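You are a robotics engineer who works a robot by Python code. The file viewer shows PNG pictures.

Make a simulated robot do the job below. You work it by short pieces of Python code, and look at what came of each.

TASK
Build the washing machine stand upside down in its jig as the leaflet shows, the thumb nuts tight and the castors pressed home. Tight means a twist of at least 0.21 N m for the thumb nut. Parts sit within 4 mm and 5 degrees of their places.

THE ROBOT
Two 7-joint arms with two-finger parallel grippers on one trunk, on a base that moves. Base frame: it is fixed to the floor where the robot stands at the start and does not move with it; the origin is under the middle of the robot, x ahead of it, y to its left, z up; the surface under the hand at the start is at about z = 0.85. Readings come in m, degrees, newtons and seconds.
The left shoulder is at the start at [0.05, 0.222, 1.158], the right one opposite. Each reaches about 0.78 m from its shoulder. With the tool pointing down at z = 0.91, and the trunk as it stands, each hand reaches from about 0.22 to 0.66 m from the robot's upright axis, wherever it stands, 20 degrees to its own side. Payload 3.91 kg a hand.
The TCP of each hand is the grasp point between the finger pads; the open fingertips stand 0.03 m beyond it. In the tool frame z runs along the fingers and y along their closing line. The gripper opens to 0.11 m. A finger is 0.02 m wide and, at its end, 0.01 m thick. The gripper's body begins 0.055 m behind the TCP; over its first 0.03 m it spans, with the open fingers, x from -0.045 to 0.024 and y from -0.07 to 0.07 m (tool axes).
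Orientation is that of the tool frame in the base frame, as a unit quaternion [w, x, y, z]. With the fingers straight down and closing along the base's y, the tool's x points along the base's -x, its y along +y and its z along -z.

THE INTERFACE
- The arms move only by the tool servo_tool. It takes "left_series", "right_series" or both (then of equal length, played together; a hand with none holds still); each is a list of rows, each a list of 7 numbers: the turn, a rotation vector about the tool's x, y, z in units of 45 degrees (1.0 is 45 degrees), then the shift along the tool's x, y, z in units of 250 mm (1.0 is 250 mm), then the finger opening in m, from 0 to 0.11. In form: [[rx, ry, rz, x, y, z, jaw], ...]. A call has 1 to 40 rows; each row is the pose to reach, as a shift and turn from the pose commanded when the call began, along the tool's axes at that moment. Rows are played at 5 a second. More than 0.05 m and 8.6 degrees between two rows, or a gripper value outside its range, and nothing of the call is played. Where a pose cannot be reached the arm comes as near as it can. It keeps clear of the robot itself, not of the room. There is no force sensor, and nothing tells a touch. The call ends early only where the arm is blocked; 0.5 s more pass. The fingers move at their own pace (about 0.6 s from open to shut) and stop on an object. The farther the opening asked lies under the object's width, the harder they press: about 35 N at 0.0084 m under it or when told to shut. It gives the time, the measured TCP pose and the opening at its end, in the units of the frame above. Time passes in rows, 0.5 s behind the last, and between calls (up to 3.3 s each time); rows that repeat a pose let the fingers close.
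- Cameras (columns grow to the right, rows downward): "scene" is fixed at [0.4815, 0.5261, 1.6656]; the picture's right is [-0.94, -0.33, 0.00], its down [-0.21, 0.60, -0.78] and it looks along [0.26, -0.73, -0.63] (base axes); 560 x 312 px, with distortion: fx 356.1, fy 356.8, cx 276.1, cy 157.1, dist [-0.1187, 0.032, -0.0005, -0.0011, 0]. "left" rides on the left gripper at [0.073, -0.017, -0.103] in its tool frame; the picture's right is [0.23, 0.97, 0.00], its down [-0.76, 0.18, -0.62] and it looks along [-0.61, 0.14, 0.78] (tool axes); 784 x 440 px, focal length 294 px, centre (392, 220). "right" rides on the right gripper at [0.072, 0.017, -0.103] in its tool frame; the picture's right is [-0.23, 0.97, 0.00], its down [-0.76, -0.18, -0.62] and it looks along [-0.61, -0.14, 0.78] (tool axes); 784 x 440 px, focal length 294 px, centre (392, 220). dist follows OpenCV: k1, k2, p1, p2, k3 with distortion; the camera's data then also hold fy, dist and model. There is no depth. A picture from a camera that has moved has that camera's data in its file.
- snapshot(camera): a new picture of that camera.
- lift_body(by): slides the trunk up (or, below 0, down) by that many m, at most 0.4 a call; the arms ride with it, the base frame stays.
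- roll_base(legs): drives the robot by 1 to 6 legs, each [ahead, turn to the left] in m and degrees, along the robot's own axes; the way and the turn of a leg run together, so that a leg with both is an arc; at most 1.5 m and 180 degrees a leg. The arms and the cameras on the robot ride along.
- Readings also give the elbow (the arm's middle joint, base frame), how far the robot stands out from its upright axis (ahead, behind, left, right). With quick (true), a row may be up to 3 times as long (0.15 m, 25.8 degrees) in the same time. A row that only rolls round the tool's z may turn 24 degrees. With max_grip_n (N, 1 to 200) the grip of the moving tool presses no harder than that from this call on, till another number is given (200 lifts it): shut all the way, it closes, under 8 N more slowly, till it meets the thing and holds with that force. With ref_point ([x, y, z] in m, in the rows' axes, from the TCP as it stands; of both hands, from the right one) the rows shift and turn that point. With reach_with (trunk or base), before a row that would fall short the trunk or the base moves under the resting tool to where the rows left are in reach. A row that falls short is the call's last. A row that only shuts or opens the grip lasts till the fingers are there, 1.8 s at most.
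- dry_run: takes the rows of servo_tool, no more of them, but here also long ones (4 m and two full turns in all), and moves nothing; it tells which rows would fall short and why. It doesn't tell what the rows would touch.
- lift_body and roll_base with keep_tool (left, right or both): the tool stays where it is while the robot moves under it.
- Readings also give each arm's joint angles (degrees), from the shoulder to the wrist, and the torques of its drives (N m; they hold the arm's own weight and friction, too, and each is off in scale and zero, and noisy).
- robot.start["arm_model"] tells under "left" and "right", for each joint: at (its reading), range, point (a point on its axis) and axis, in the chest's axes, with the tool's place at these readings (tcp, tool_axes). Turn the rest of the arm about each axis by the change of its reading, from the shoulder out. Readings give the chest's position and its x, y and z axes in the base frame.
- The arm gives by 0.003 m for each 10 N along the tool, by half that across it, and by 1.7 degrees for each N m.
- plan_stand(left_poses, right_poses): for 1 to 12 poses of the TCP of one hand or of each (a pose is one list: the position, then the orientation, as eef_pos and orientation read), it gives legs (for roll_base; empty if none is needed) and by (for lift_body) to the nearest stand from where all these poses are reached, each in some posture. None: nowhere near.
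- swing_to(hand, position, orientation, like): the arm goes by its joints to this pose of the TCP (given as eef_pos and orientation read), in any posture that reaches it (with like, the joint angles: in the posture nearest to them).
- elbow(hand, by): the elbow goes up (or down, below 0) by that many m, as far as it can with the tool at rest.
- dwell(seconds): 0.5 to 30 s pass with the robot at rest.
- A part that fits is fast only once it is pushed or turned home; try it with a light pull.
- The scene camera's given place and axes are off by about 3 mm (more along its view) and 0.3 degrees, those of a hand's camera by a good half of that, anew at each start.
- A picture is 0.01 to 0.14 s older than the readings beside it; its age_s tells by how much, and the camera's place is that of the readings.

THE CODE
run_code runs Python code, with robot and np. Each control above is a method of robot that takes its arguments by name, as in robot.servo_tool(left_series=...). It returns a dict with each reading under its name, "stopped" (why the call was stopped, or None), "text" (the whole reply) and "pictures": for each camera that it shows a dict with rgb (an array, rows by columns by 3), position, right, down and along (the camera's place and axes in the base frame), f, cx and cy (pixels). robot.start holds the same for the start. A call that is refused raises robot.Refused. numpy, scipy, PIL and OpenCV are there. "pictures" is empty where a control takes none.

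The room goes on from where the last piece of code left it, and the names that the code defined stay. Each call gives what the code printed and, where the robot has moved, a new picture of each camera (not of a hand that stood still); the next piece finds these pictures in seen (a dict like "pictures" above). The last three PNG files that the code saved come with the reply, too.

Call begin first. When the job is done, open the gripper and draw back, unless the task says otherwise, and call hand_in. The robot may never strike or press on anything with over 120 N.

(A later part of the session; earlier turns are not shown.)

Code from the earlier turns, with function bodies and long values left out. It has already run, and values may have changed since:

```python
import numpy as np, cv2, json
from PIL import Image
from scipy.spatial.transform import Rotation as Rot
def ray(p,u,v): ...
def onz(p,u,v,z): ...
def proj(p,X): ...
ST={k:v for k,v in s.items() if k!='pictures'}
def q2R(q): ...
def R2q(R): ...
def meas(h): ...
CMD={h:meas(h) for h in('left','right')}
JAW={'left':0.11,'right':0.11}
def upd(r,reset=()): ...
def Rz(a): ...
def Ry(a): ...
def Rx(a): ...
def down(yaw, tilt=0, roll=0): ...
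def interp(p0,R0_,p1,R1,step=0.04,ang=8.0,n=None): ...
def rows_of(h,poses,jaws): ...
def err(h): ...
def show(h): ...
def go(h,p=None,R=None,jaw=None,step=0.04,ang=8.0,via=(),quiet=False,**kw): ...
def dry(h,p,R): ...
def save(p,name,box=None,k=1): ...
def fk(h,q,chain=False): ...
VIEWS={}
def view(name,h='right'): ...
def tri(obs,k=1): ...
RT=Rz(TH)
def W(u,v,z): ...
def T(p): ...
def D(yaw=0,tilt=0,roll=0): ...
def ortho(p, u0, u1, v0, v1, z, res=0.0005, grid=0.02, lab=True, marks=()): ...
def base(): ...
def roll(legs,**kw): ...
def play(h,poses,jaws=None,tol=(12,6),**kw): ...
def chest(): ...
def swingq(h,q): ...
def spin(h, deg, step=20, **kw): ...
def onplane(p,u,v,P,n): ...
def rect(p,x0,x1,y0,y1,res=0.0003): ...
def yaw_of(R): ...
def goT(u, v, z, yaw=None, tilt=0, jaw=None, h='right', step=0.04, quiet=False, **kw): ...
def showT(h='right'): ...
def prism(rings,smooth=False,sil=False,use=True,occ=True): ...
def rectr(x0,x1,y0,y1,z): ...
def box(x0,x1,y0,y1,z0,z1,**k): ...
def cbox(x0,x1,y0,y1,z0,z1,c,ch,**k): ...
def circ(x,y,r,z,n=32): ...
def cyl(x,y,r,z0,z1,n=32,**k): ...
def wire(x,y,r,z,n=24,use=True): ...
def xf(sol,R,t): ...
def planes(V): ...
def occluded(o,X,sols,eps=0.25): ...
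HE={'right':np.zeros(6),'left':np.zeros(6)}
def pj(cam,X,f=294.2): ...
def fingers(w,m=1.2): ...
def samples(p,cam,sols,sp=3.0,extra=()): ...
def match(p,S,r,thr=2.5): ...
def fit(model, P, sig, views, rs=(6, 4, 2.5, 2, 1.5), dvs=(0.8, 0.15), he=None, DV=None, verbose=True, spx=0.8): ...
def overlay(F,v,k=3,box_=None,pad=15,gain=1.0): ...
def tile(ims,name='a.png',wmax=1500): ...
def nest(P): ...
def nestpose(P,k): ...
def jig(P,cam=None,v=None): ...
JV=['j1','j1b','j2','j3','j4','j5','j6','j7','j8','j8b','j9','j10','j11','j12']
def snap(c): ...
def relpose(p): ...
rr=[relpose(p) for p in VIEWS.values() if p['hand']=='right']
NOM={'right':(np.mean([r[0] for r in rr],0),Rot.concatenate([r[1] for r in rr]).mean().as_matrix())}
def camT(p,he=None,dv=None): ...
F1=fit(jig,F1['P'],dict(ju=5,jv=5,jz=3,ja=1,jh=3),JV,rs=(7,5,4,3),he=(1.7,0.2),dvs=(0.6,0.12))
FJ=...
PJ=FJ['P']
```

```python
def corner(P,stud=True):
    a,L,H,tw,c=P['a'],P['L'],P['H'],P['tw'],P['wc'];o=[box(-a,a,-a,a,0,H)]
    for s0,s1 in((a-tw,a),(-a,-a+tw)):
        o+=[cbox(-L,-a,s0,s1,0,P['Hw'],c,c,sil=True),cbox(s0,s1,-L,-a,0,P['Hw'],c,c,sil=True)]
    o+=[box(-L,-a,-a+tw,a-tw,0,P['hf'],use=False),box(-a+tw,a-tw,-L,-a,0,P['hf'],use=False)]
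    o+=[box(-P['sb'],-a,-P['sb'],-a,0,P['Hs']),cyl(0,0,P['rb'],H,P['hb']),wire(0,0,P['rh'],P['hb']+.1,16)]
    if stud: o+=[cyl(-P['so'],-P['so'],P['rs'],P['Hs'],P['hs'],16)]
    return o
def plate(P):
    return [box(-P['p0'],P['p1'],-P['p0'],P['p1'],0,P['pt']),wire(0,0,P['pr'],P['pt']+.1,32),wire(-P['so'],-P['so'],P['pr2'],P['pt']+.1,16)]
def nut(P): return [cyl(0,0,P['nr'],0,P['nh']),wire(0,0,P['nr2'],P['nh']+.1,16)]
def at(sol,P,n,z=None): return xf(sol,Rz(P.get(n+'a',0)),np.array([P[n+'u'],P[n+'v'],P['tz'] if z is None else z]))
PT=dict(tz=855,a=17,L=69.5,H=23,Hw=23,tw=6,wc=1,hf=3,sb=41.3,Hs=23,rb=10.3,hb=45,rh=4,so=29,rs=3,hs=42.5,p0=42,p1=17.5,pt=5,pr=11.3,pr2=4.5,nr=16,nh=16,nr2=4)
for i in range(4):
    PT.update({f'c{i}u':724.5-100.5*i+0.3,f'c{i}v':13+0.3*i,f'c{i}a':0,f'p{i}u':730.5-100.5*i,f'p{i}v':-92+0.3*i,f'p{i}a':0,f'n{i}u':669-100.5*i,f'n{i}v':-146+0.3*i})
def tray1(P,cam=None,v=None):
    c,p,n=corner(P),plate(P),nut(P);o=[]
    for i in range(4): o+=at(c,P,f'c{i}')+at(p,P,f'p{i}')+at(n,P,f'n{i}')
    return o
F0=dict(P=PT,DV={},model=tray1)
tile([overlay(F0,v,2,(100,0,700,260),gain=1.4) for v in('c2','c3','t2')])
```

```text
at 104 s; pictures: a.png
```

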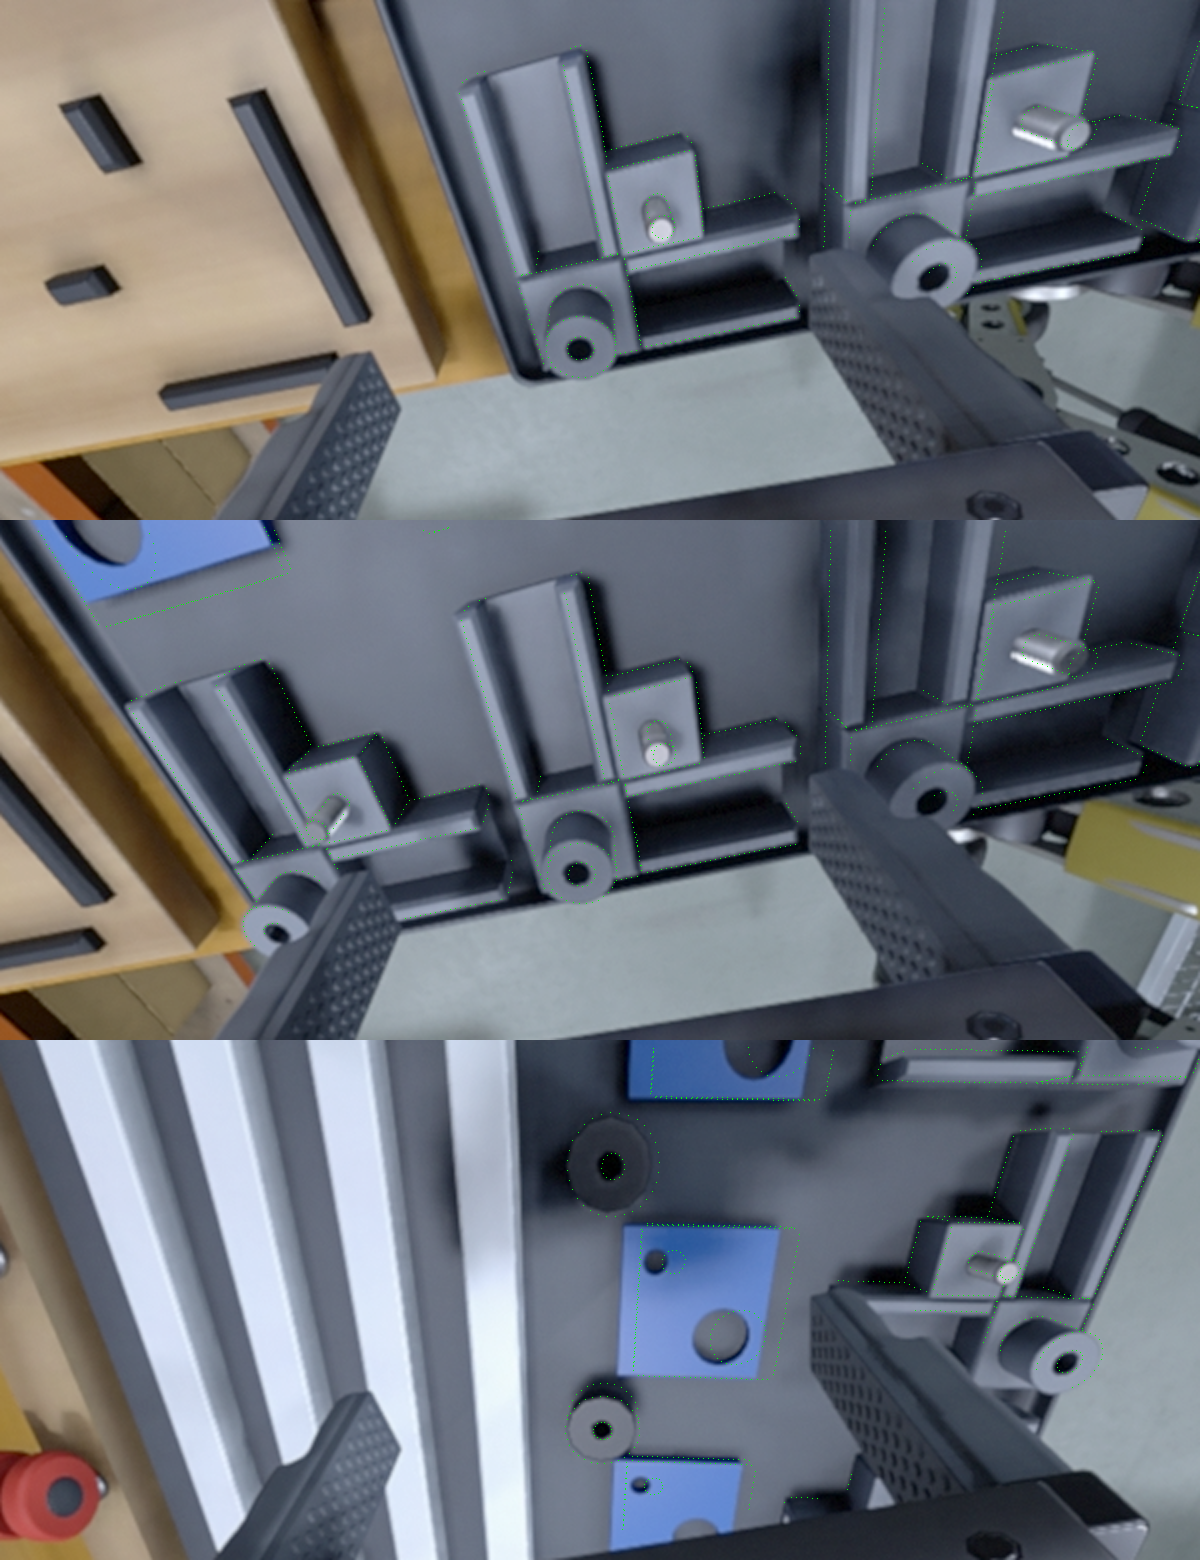

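```python
goT(0.62,-0.15,0.94,-110);view('c6')
goT(0.66,-0.13,0.94,-200);view('c7')
goT(0.48,-0.12,0.94,-200);view('c8')
goT(0.42,-0.10,0.94,-270);view('c9')
goT(0.42,-0.26,0.96,-180);view('c10')
goT(0.42,-0.34,0.98,-100,10);view('c11')
goT(0.60,-0.27,0.98,-60,10);view('c12')
for i in range(4): PT[f'p{i}v']-=6.5;PT[f'c{i}u']+=0.7*(i>0)
PT['nr']=15
TV=['t1','t2','t3','c0','c1','c2','c3','c4','c5','c6','c7','c8','c9']
sg={k:(3 if k[-1] in'uv' else 2) for k in PT if k[0] in 'cpn' and k[1:2].isdigit() and len(k)==3 and k[2] in 'uva'}
F1=fit(tray1,PT,dict(tz=2,**sg),TV,rs=(6,4,3),dvs=(0.6,0.12),verbose=False)
dims=dict(a=.5,L=1,H=1,Hw=1,tw=.7,wc=.5,sb=1,Hs=1,rb=.5,hb=1,rh=.5,so=.5,rs=.3,hs=1,p0=1,p1=1,pt=1,pr=.5,pr2=.5,nr=1,nh=1.5,nr2=.5)
FT=fit(tray1,F1['P'],dict(tz=2,**dims,**sg),TV,rs=(2.5,2,1.5,1.2),dvs=(0.6,0.12),DV=F1['DV'])
tile([overlay(FT,'c2',4,(300,10,520,200),gain=1.4),overlay(FT,'c6',3,(300,0,500,250),gain=1.4)])
save(np.vstack([VIEWS[n]['rgb'][:260,60:700] for n in('c11','c12')]),'b.png',None,2)
```

```text
right T [ 619.5 -150.9  940.5] yaw -110.1 err [-0.5 -0.9  0.5] [-0.1 -0.1 -0.1] w 0.1099 q [  63   66  -56   71 -103   96  -70]
right T [ 660.  -131.2  940.2] yaw 159.8 err [-0.  -1.2  0.2] [-0.1 -0.1 -0.2] w 0.1099 q [  66   56  -52   62 -110   98   19]
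right T [ 480.6 -118.8  941.5] yaw 160.0 err [0.6 1.2 1.5] [-0.1  0.1  0. ] w 0.1099 q [ 42  98 -52 109 -88  79  33]
right T [420.3 -99.9 939.3] yaw 89.8 err [ 0.3  0.1 -0.7] [-0.4 -0.1 -0.2] w 0.1099 q [ 45 110 -61 123 -86  70 105]
right T [ 420.6 -260.7  960.8] yaw -179.9 err [ 0.6 -0.7  0.8] [-0.1 -0.2  0.1] w 0.1099 q [ 49 107 -64  88 -78  77 -18]
right T [ 420.3 -339.7  979.8] yaw -100.1 err [ 0.3  0.3 -0.2] [-0.   0.1 -0.1] w 0.1099 q [  46  102  -56   73  -89   80 -106]
right T [ 600.  -269.7  980.5] yaw -59.8 err [-0.   0.3  0.5] [-0.4  0.   0.1] w 0.1099 q [  64   70  -46   59 -115   94 -138]
n 14624 matched 12826 med|e| 0.23 | tz=853.74(0.30) a=17.08(0.02) L=69.85(0.09) H=23.84(0.08) Hw=25.33(0.21) tw=6.49(0.03) wc=2.38(0.22) sb=41.85(0.05) Hs=24.34(0.07) rb=10.82(0.03) hb=45.11(0.09) rh=3.96(0.03) so=28.99(0.04) rs=3.03(0.03) hs=43.86(0.10) p0=41.98(0.06) p1=17.00(0.03) pt=6.92(0.07) pr=11.55(0.03) pr2=4.60(0.04) nr=14.53(0.04) nh=18.16(0.10) nr2=4.31(0.04) c0u=725.64(0.24) c0v=14.01(0.23) c0a=0.35(0.05) p0u=730.43(0.24) p0v=-98.05(0.19) p0a=0.31(0.08) n0u=668.60(0.21) n0v=-146.34(0.20) c1u=625.77(0.18) c1v=13.44(0.22) c1a=0.33(0.05) p1u=630.41(0.18) p1v=-98.57(0.18) p1a=0.25(0.08) n1u=568.72(0.20) n1v=-146.80(0.19) c2u=525.81(0.19) c2v=12.88(0.22) c2a=0.30(0.05) p2u=530.52(0.18) p2v=-98.98(0.18) p2a=0.32(0.08) n2u=468.78(0.22) n2v=-147.27(0.20) c3u=425.80(0.26) c3v=12.32(0.23) c3a=0.28(0.07) p3u=430.52(0.25) p3v=-99.57(0.19) p3a=0.39(0.09) n3u=368.77(0.33) n3v=-147.78(0.24)
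at 119 s; pictures: scene, right, a.png, b.png
```

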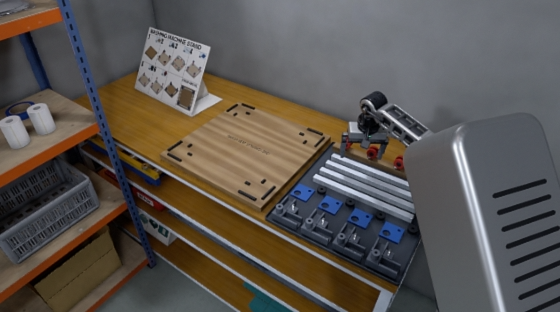

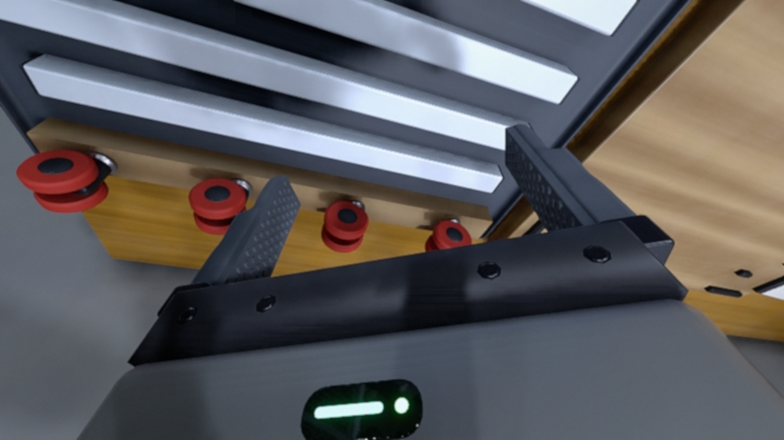

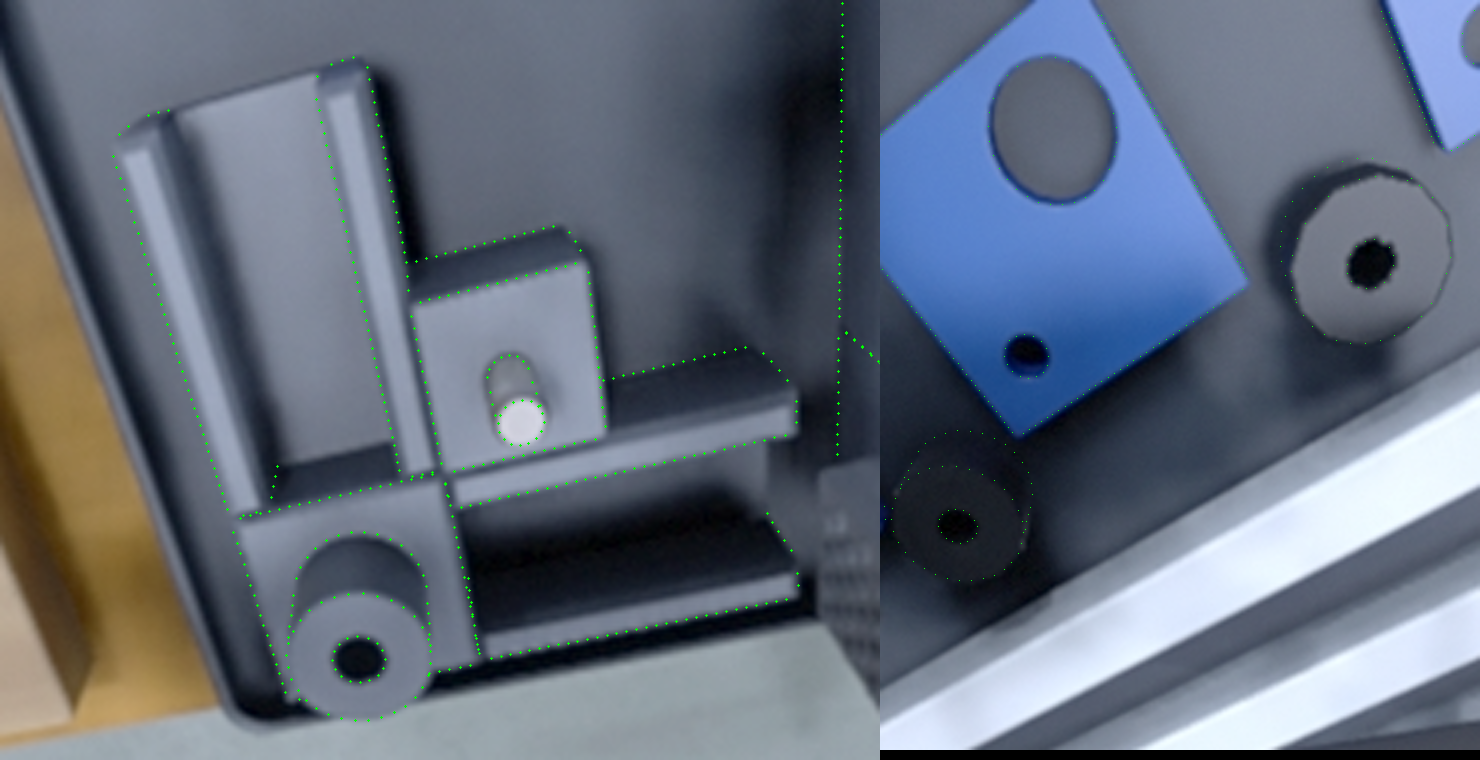

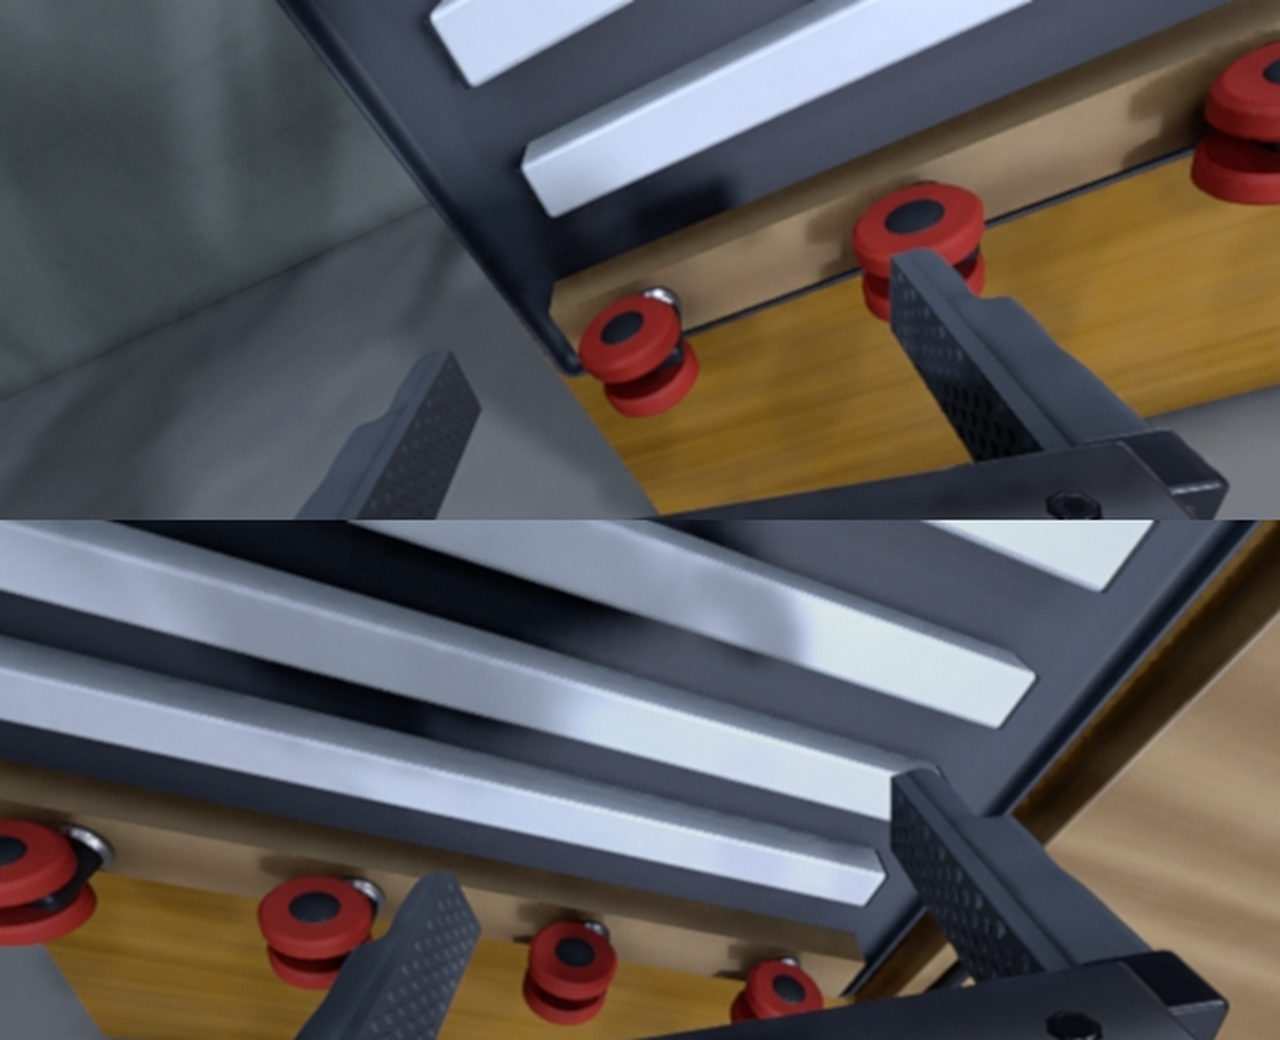

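```python
PT=dict(FT['P']);PT.update(H=24,Hw=24.5,Hs=24,wc=1.6,rb=10.9,hb=45,so=29,hs=44,a=17.05,L=70,sb=41.9,pt=6.3)
def cmdT(h='right'): return T(CMD[h][0])*1000,RT.T@CMD[h][1]
def mv(dp=(0,0,0),dR=None,jaw=None,step=40,hold=0,quiet=True,h='right',ang=8.0,**kw):
    # shift (mm, bench frame) and turn the commanded pose
    p,R=CMD[h];p1=p+RT@np.array(dp,float)/1000;R1=R if dR is None else RT@dR@RT.T@R
    poses=interp(p,R,p1,R1,step/1000,ang)+[(p1,R1)]*hold
    r=play(h,poses,[JAW[h] if jaw is None else jaw]*len(poses),**kw)
    if not quiet: showT(h)
    return r
def grip(w,n=2,h='right',**kw):
    r=play(h,[CMD[h]]*n,[w]*n,**kw);print('width',ST[h+'_width']);return r
NV=[0]
def look(h='right'):
    NV[0]+=1;n='v%d'%NV[0];view(n,h);return n
def held(P,cam,Rn):
    return cam[3]@Rot.from_rotvec(np.radians([P['hrx'],P['hry'],P['hrz']])).as_matrix()@Rn,cam[2]+cam[3]@[P['hx'],P['hy'],P['hz']]
def truecam(F,v): return camT(VIEWS[v],F['he'],F['DV'][v])
def drive(u,v=0.345,hd=-1.0):
    b=base();du,dv=u-b[0],v-b[1];L=np.hypot(du,dv)
    if abs(du)<0.02: return
    if abs(du)<0.2: legs=[[du,0]]
    else:
        a=np.degrees(np.arctan(dv/du));a=np.clip(a,-5,4);legs=[[0,a-b[2]],[np.sign(du)*L,0]] if abs(a-b[2])>0.8 else [[np.sign(du)*L,0]]
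    r=roll(legs)
    # the commanded pose is read anew: stand it upright again
    return r
r=robot.elbow(hand='right',by=0.08);upd(r);showT();print(ST['right_elbow'])
goT(PT['c0u']/1000,PT['c0v']/1000,0.97,-200)
goT(PT['c0u']/1000,PT['c0v']/1000,0.94,-270+PT['c0a'],jaw=0.05)
v=look()
def fm(P,cam,v):
    o=[]
    w=VIEWS[v]['w']*500
    for sgn in(1,-1): o.append(dict(V=np.array([[[x,sgn*w,z] for x,z in((-10,-30),(-10,30),(10,30),(10,-30))]],float),wire=True,use=True,occ=False))
    return xf(o,cam[3],cam[2])
c=camT(VIEWS[v]);im=cv2.resize(VIEWS[v]['rgb'][60:260,260:520],None,fx=5,fy=5,interpolation=cv2.INTER_CUBIC);im=(255*(im/255.)**0.6).astype(np.uint8)
for so in fm(None,c,v): cv2.polylines(im,[np.round((pj(c,so['V'][0])[0]-[260,60]+.5)*5-.5).astype(np.int32)],True,(0,255,0),1)
Image.fromarray(im).save('a.png')
```

```text
right T [ 600.2 -269.4  981. ] yaw -60.0 err [0.2 0.6 1. ] [-0.4 -0.1  0. ] w 0.1099 q [ 115   71 -126   59  -84   76 -135]
[0.2696, -0.212, 1.1954]
right T [724.4  15.7 970.8] yaw 159.8 err [-1.2  1.7  0.8] [-0.2 -0.2 -0.2] w 0.1099 q [ 105   39 -120   60  -70   78   35]
right T [726.3  14.2 939.6] yaw 90.2 err [ 0.7  0.2 -0.4] [-0.2 -0.1 -0.2] w 0.0497 q [ 102   38 -123   59  -68   74  104]
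at 127 s; pictures: scene, right, a.png
```

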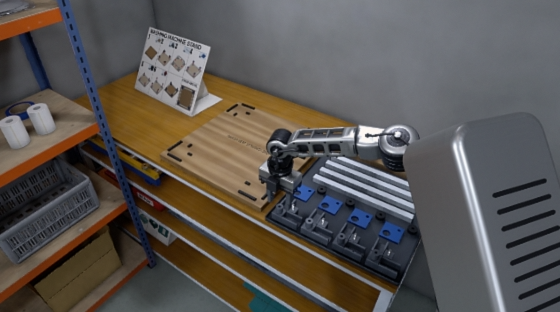

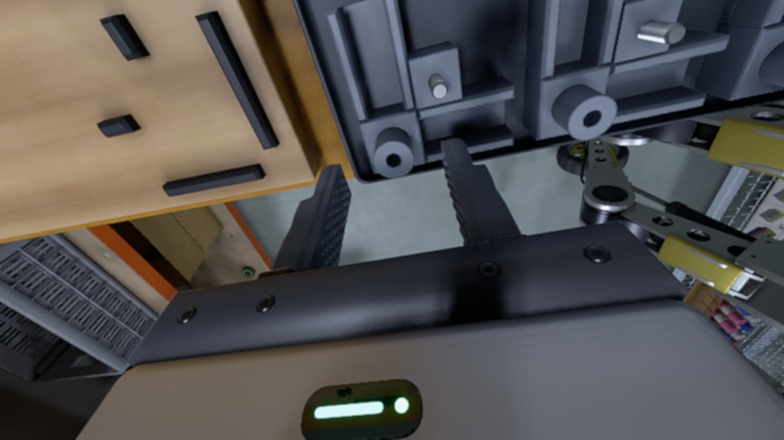

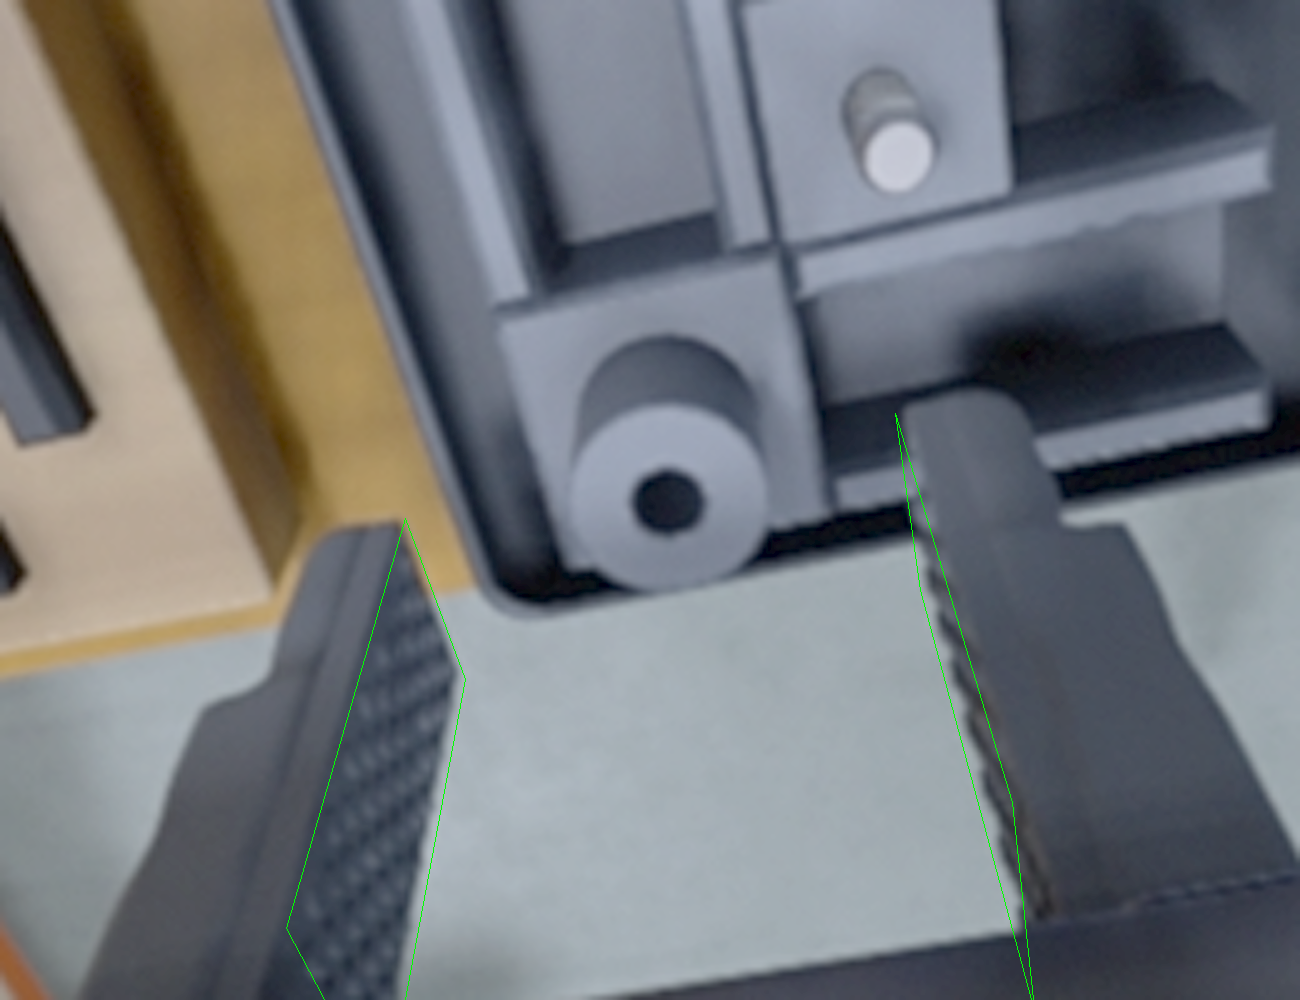

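```python
def ypr(R): return np.degrees(Rot.from_matrix(R).as_rotvec())
def DT(yaw): return RT.T@D(yaw)
def align(model,P,sig,target,tol=0.5,n=2,rs=(4,2.5,1.5),dz=True):
    # target(P)->(pos,R) of the tool in the bench frame
    for it in range(n):
        v=look();F=fit(model,P,sig,[v],rs=rs,dvs=(0.6,0.12),verbose=False);c=truecam(F,v)
        tp,tR=target(F['P']);e=tp-c[2];dR=tR@c[3].T
        print(v,'tool off by',np.round(e,2),np.round(ypr(dR),2),'DV',np.round(F['DV'][v],2),{k:round(F['P'][k]-P[k],2) for k in sig})
        if np.linalg.norm(e[:2])<tol and abs(e[2])<1.0 and np.linalg.norm(ypr(dR))<0.4: break
        mv(e,dR)
    return F,v
def pick_corner(i):
    n=f'c{i}'
    m=lambda P,cam,v: at(corner(P),P,n)
    F,v=align(m,PT,{n+'u':.5,n+'v':.5,n+'a':.3},lambda P:(np.array([P[n+'u'],P[n+'v'],940.]),DT(90+P[n+'a'])),tol=0.7,n=1)
    mv((0,0,PT['tz']+24+3.5+30-940),step=15)
    grip(0.0,n=4)
    mv((0,0,35),step=12)
    PH=dict(PT,hx=0,hy=0,hz=57.5,hrx=0,hry=0,hrz=0)
    v=look();F=fit(mheld_c,PH,HS,[v],rs=(5,3,2,1.5),dvs=(1e-3,1e-3))
    return F,v
RnC=DT(90).T
HS=dict(hx=2,hy=1,hz=1.5,hrx=1,hry=1.5,hrz=2)
def mheld_c(P,cam,v): return xf(corner(P),*held(P,cam,RnC))
FH,v=pick_corner(0)
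tile([overlay(FH,v,3,gain=1.4)])
```

```text
v2 tool off by [-0.21 -0.63  0.5 ] [0.16 0.15 0.14] DV [0.09 0.28 0.16 0.01 0.   0.01] {'c0u': np.float64(-0.07), 'c0v': np.float64(-0.2), 'c0a': np.float64(-0.03)}
width 0.0211
n 430 matched 410 med|e| 0.24 | hx=0.58(0.11) hy=0.08(0.11) hz=57.27(0.19) hrx=0.23(0.19) hry=0.14(0.19) hrz=0.16(0.08)
at 130 s; pictures: scene, right, a.png
```

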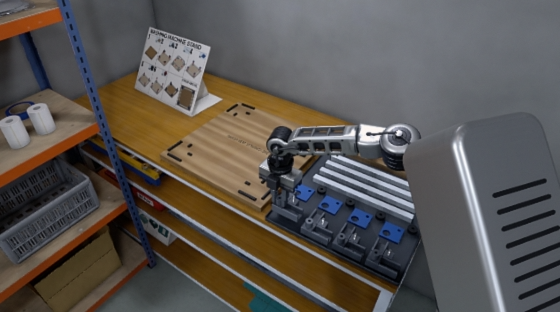

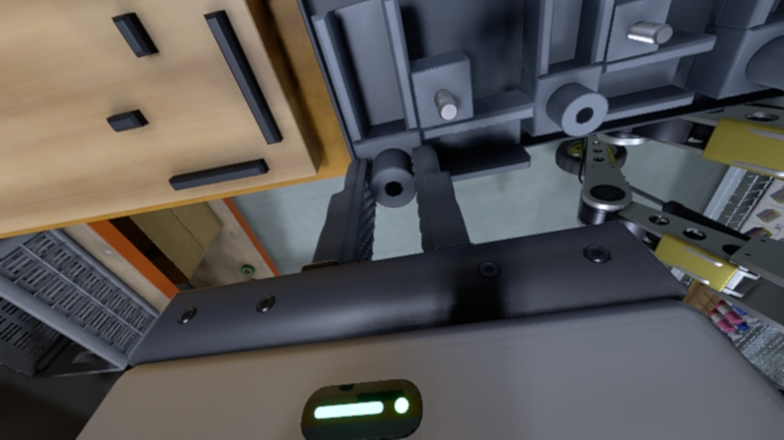

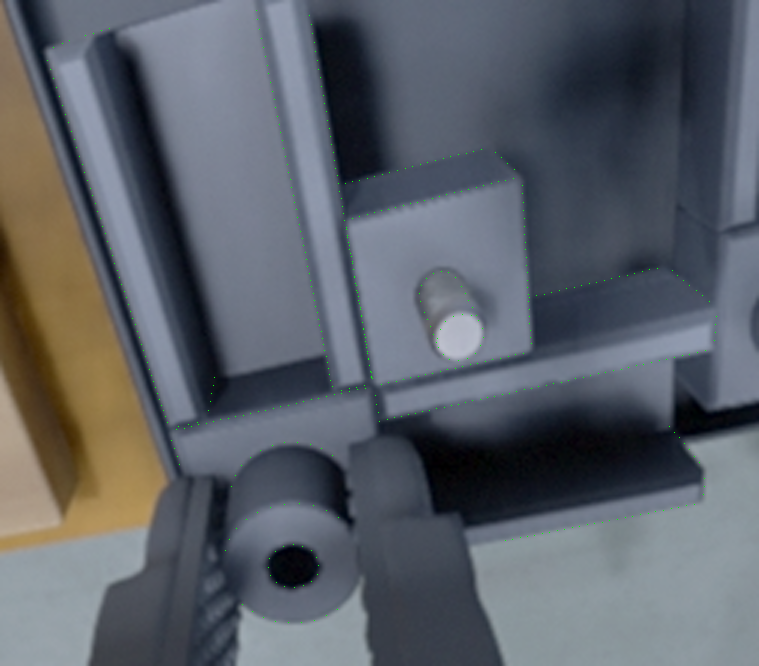

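```python
def travel(yaw=None,z=1.02,ahead=0.22,v=-0.2,jaw=None):
    b=base();goT(b[0]+ahead,v,z,yaw,jaw=jaw)
def up(z):
    p,_=cmdT();mv((0,0,z*1000-p[2]))
def tool_for(P,Rn,Rg,tg):
    Rt=Rg@(Rot.from_rotvec(np.radians([P['hrx'],P['hry'],P['hrz']])).as_matrix()@Rn).T
    return tg-Rt@[P['hx'],P['hy'],P['hz']],Rt
up(1.02);travel();drive(0.98)
def m_cn(P,cam,v): return xf(nest(PJ),*nestpose(PJ,P['k']))+xf(corner(P),*held(P,cam,RnC))
PJ['jh']=190.14;PJ['fo']=17.82;PJ['fi']=17.82
k=3;Rg,tg=nestpose(PJ,k);print(tg)
goT(tg[0]/1000,tg[1]/1000,1.0,90+90*k+PJ['ja'])
mv((0,0,tg[2]+57.3+14-1000))
v=look();F=fit(m_cn,dict(FH['P'],k=k),dict(hx=.5,hy=.5,hz=.5,hrx=.5,hry=.5,hrz=.5),[v],rs=(5,3,2,1.5),dvs=(0.7,0.12))
Rh,th=held(F['P'],truecam(F,v),RnC);print(F['DV'][v],th-tg,ypr(Rh@Rg.T))
tile([overlay(F,v,3,gain=1.4)])
```

```text
right T [ 383.2 -199.5 1020.8] yaw 90.5 err [-1.3  0.5  0.8] [-0.1 -0.1  0.2] w 0.0211 q [117 113 -96 107 -95 110  82]
base(T) [ 0.9776  0.3432 -1.3   ] out [0.293, 0.293, 0.447, 0.656] t 138.0
[1193.7496 -394.9719  873.2185]
right T [1191.8 -394.4  999.3] yaw -0.7 err [-1.9  0.6 -0.7] [ 0.3 -0.3  0.2] w 0.0211 q [101  96 -90  52 -97  97 135]
n 512 matched 472 med|e| 0.25 | hx=0.57(0.10) hy=0.06(0.10) hz=57.61(0.19) hrx=0.29(0.19) hry=0.11(0.17) hrz=0.24(0.07)
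[ 0.4706 -0.3737  0.5407  0.0167 -0.025  -0.0296] [-1.3345  0.3339 12.7821] [-0.1418 -0.0895 -0.4579]
at 142 s; pictures: scene, right, left, a.png
```

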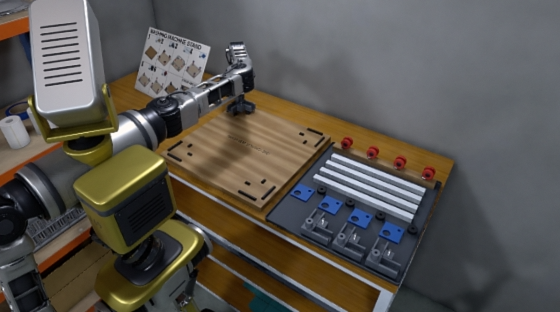

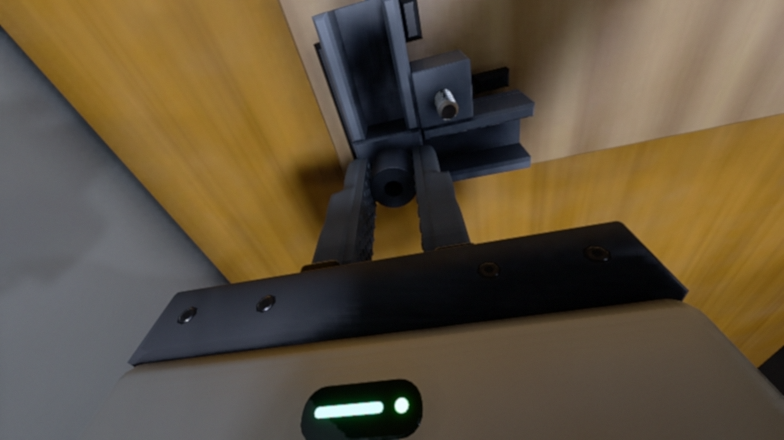

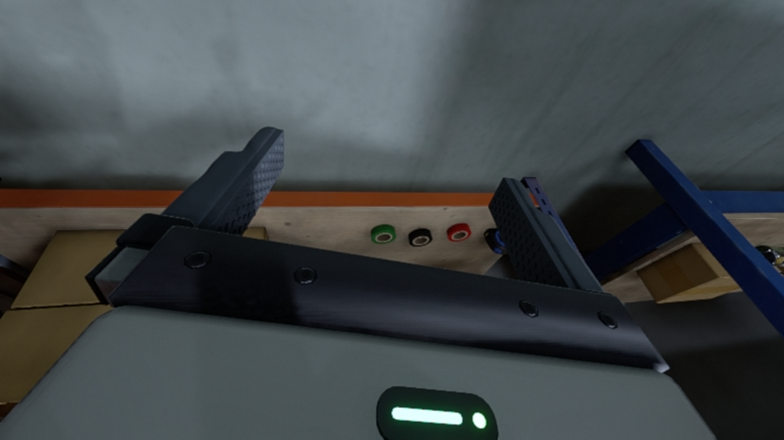

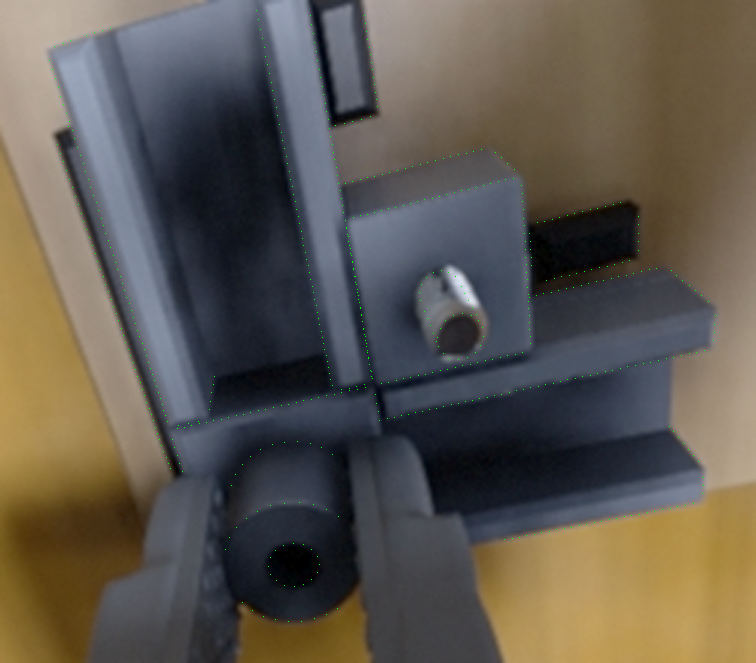

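```python
HS2=dict(hx=.5,hy=.5,hz=.5,hrx=.5,hry=.5,hrz=.5)
def measure(model,P,Rn,Rg,tg,sig=HS2,rs=(4,2.5,1.5)):
    v=look();F=fit(model,P,sig,[v],rs=rs,dvs=(0.7,0.12),verbose=False);c=truecam(F,v)
    Rh,th=held(F['P'],c,Rn);F['v']=v;F['e']=th-tg;F['er']=ypr(Rh@Rg.T);F['c']=c
    print(v,'part-goal',np.round(F['e'],2),np.round(F['er'],2),'| hand',np.round([F['P'][k] for k in HS2],2),'| DV',np.round(F['DV'][v][:3],1),'| tcp-cmd',np.round(c[2]-cmdT()[0],1))
    return F
def correct(F,Rn,Rg,tg,dz,rot=True,g=1.0,**kw):
    tp,tR=tool_for(F['P'],Rn,Rg,tg+[0,0,dz]);c=F['c']
    if rot: mv((tp-c[2])*[g,g,1],tR@c[3].T,**kw)
    else: mv((tg+[0,0,dz]-(F['e']+tg))*[g,g,1],**kw)
F=measure(m_cn,F['P'],RnC,Rg,tg);correct(F,RnC,Rg,tg,10)
F=measure(m_cn,F['P'],RnC,Rg,tg);correct(F,RnC,Rg,tg,4,rot=False,step=4)
F=measure(m_cn,F['P'],RnC,Rg,tg);print(ST['right_joint torques'])
```

```text
v5 part-goal [-1.33  0.32 12.69] [-0.13 -0.05 -0.46] | hand [ 0.57  0.06 57.67  0.28  0.15  0.24] | DV [ 0.5 -0.4  0.5] | tcp-cmd [-1.   0.1 -0.9]
v6 part-goal [0.3  0.2  9.88] [-0.04 -0.04  0.01] | hand [ 0.56  0.11 57.77  0.23  0.19  0.23] | DV [-0.1  0.8  0.6] | tcp-cmd [-0.8  0.3 -1. ]
v7 part-goal [0.31 0.06 4.78] [-0.05 -0.16  0.06] | hand [ 0.55  0.13 57.77  0.22  0.2   0.2 ] | DV [0.1 0.6 0.2] | tcp-cmd [-0.6  0.4 -0.2]
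[2.79, -1.25, 4.72, -0.66, 0.02, -0.01, 0.0]
at 143 s; pictures: scene, right
```

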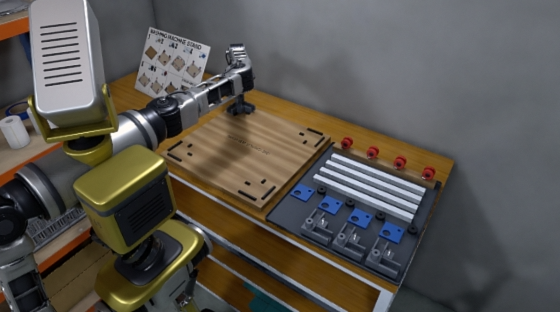

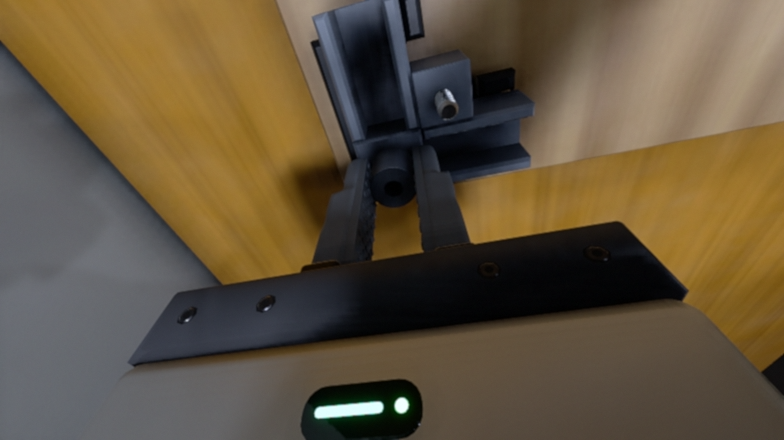

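```python
correct(F,RnC,Rg,tg,-1.0,rot=False,step=3)
F=measure(m_cn,F['P'],RnC,Rg,tg);print(ST['right_joint torques'])
grip(0.045,n=2);mv((0,0,35),step=15)
PC={}
def cpose(P,k):
    R,t=nestpose(PJ,k);return R@Rot.from_rotvec(np.radians([P.get('rx',0),P.get('ry',0),P['da']])).as_matrix(),t+[P['du'],P['dv'],P['dz']]
def check_corner(k):
    m=lambda P,cam,v: xf(nest(PJ),*nestpose(PJ,k))+xf(corner(PT),*cpose(P,k))
    v=look();F=fit(m,dict(du=0,dv=0,dz=0,da=0,rx=0,ry=0),dict(du=1,dv=1,dz=1,da=1,rx=1,ry=1),[v],rs=(4,2.5,1.5),dvs=(0.7,0.12));PC[k]=F['P']
    return overlay(F,v,3,gain=1.4)
tile([check_corner(3)])
```

```text
v8 part-goal [-0.46 -0.22  0.53] [-0.17  0.3   0.22] | hand [ 0.51  0.17 57.77  0.18  0.14  0.17] | DV [0.3 0.5 0.1] | tcp-cmd [-0.6  0.3  1.4]
[2.34, -0.24, 3.86, -0.56, 0.11, -0.03, 0.08]
width 0.045
n 502 matched 448 med|e| 0.25 | du=-0.48(0.18) dv=-0.34(0.17) dz=0.84(0.44) da=0.13(0.13) rx=-0.12(0.24) ry=-0.55(0.27)
at 146 s; pictures: scene, right, a.png
```

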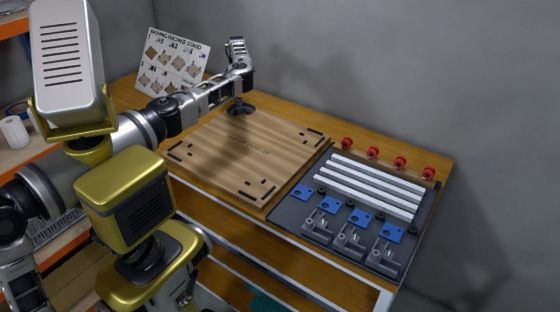

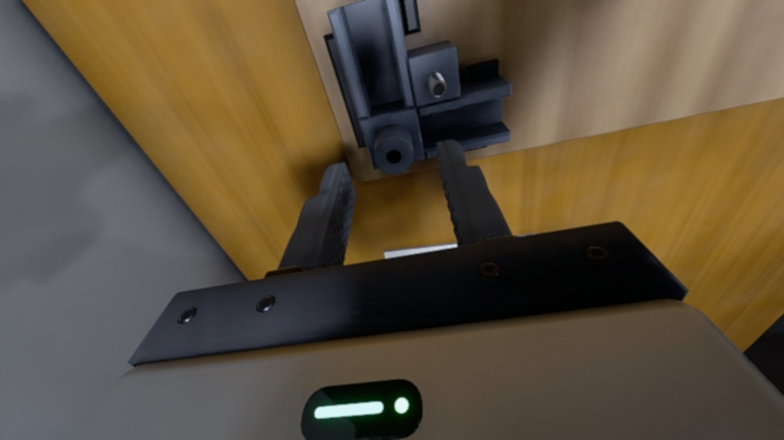

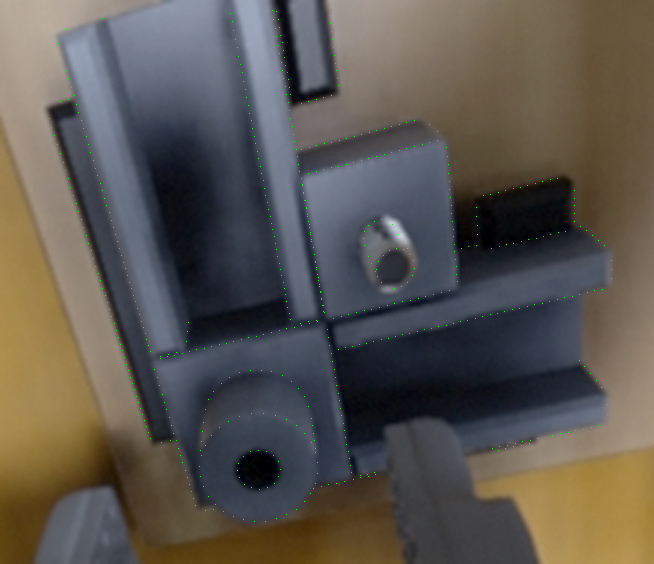

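```python
def fetch_corner(i):
    up(1.02);travel(-270,jaw=0.05);drive(max(0.05,PT[f'c{i}u']/1000-0.45))
    goT(PT[f'c{i}u']/1000,PT[f'c{i}v']/1000,0.98,90.3)
    mv((0,0,-40));return pick_corner(i)[0]
def place_corner(FH,k,ub):
    Rg,tg=nestpose(PJ,k);yw=90+90*k+PJ['ja']
    up(1.02);travel(yw);drive(ub)
    goT(tg[0]/1000,tg[1]/1000,1.0,yw);mv((0,0,tg[2]+FH['P']['hz']+14-1000))
    F=measure(m_cn,dict(FH['P'],k=k),RnC,Rg,tg,rs=(6,4,2.5,1.5));correct(F,RnC,Rg,tg,10)
    F=measure(m_cn,F['P'],RnC,Rg,tg)
    if np.linalg.norm(F['e'][:2])>0.7:
        correct(F,RnC,Rg,tg,10);F=measure(m_cn,F['P'],RnC,Rg,tg)
    assert np.linalg.norm(F['e'][:2])<1.0
    correct(F,RnC,Rg,tg,4,rot=False,step=4,g=0.6)
    F=measure(m_cn,F['P'],RnC,Rg,tg);assert F['e'][2]<5.8
    correct(F,RnC,Rg,tg,-0.3,rot=False,step=3,g=0.6)
    F=measure(m_cn,F['P'],RnC,Rg,tg);assert F['e'][2]<1.6
    grip(0.045,n=2);mv((0,0,35),step=15)
    return check_corner(k)
FH=fetch_corner(1)
tile([place_corner(FH,2,0.57)])
```

```text
right T [1196.1 -199.6 1018.6] yaw 90.1 err [-1.3  0.4 -1.4] [-0.1 -0.1  0.1] w 0.0501 q [ 97 114 -84 111 -88 102  85]
base(T) [ 0.186   0.3459 -0.6   ] out [0.293, 0.293, 0.447, 0.639] t 154.0
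right T [625.7  14.3 979. ] yaw 90.4 err [-0.   0.9 -1. ] [-0.1  0.2  0.1] w 0.0501 q [ 91  64 -89 101 -89  92 126]
v10 tool off by [-0.11 -1.45  1.02] [ 0.07 -0.1  -0.09] DV [-0.19  0.08 -0.68  0.01 -0.01  0.  ] {'c1u': np.float64(0.13), 'c1v': np.float64(-0.06), 'c1a': np.float64(-0.0)}
width 0.0209
n 440 matched 409 med|e| 0.25 | hx=-0.36(0.11) hy=0.40(0.12) hz=58.38(0.23) hrx=-0.21(0.20) hry=0.17(0.19) hrz=-0.40(0.09)
right T [ 403.7 -197.8 1019.2] yaw -90.9 err [-2.   2.2 -0.8] [-0.1  0.1  0.1] w 0.0209 q [ 94 115 -83 110 -88 101 -94]
base(T) [ 0.571   0.3437 -0.3   ] out [0.293, 0.293, 0.447, 0.589] t 169.0
right T [ 813.9 -389.6  997.5] yaw -91.0 err [ 0.4 -0.9 -2.5] [-0.1  0.1 -0. ] w 0.0209 q [  90   94  -82   51  -95   96 -132]
v12 part-goal [-0.46 -0.46 12.85] [-0.09  0.19  0.28] | hand [-0.37  0.09 58.39  0.1  -0.04 -0.27] | DV [-0.4  0.1 -0.1] | tcp-cmd [-0.5 -0.  -1.1]
v13 part-goal [0.03 0.81 9.65] [-0.07  0.02 -0.17] | hand [-0.31  0.09 58.38  0.2  -0.02 -0.19] | DV [0.1 0.2 0.4] | tcp-cmd [-0.5  0.8 -1.5]
v14 part-goal [ 0.39 -0.89 10.32] [-0.07  0.07 -0.17] | hand [-0.33  0.09 58.4   0.17 -0.06 -0.16] | DV [-0.6  1.1  0.2] | tcp-cmd [-0.  -0.  -1.2]
v15 part-goal [-0.16  0.1   4.27] [-0.16  0.17 -0.13] | hand [-0.42  0.1  58.39  0.25 -0.14 -0.19] | DV [-0.6 -0.7  0.1] | tcp-cmd [-0.3  0.5 -0.9]
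v16 part-goal [-0.34 -0.4   0.6 ] [-0.22  0.19 -0.17] | hand [-0.46  0.06 58.44  0.35 -0.16 -0.2 ] | DV [-0.4 -0.4  0.2] | tcp-cmd [-0.6  0.2  0.1]
width 0.0453
n 496 matched 475 med|e| 0.35 | du=-0.68(0.17) dv=-0.34(0.18) dz=-0.03(0.41) da=-0.14(0.14) rx=-0.05(0.23) ry=-0.56(0.26)
at 176 s; pictures: scene, right, left, a.png
```

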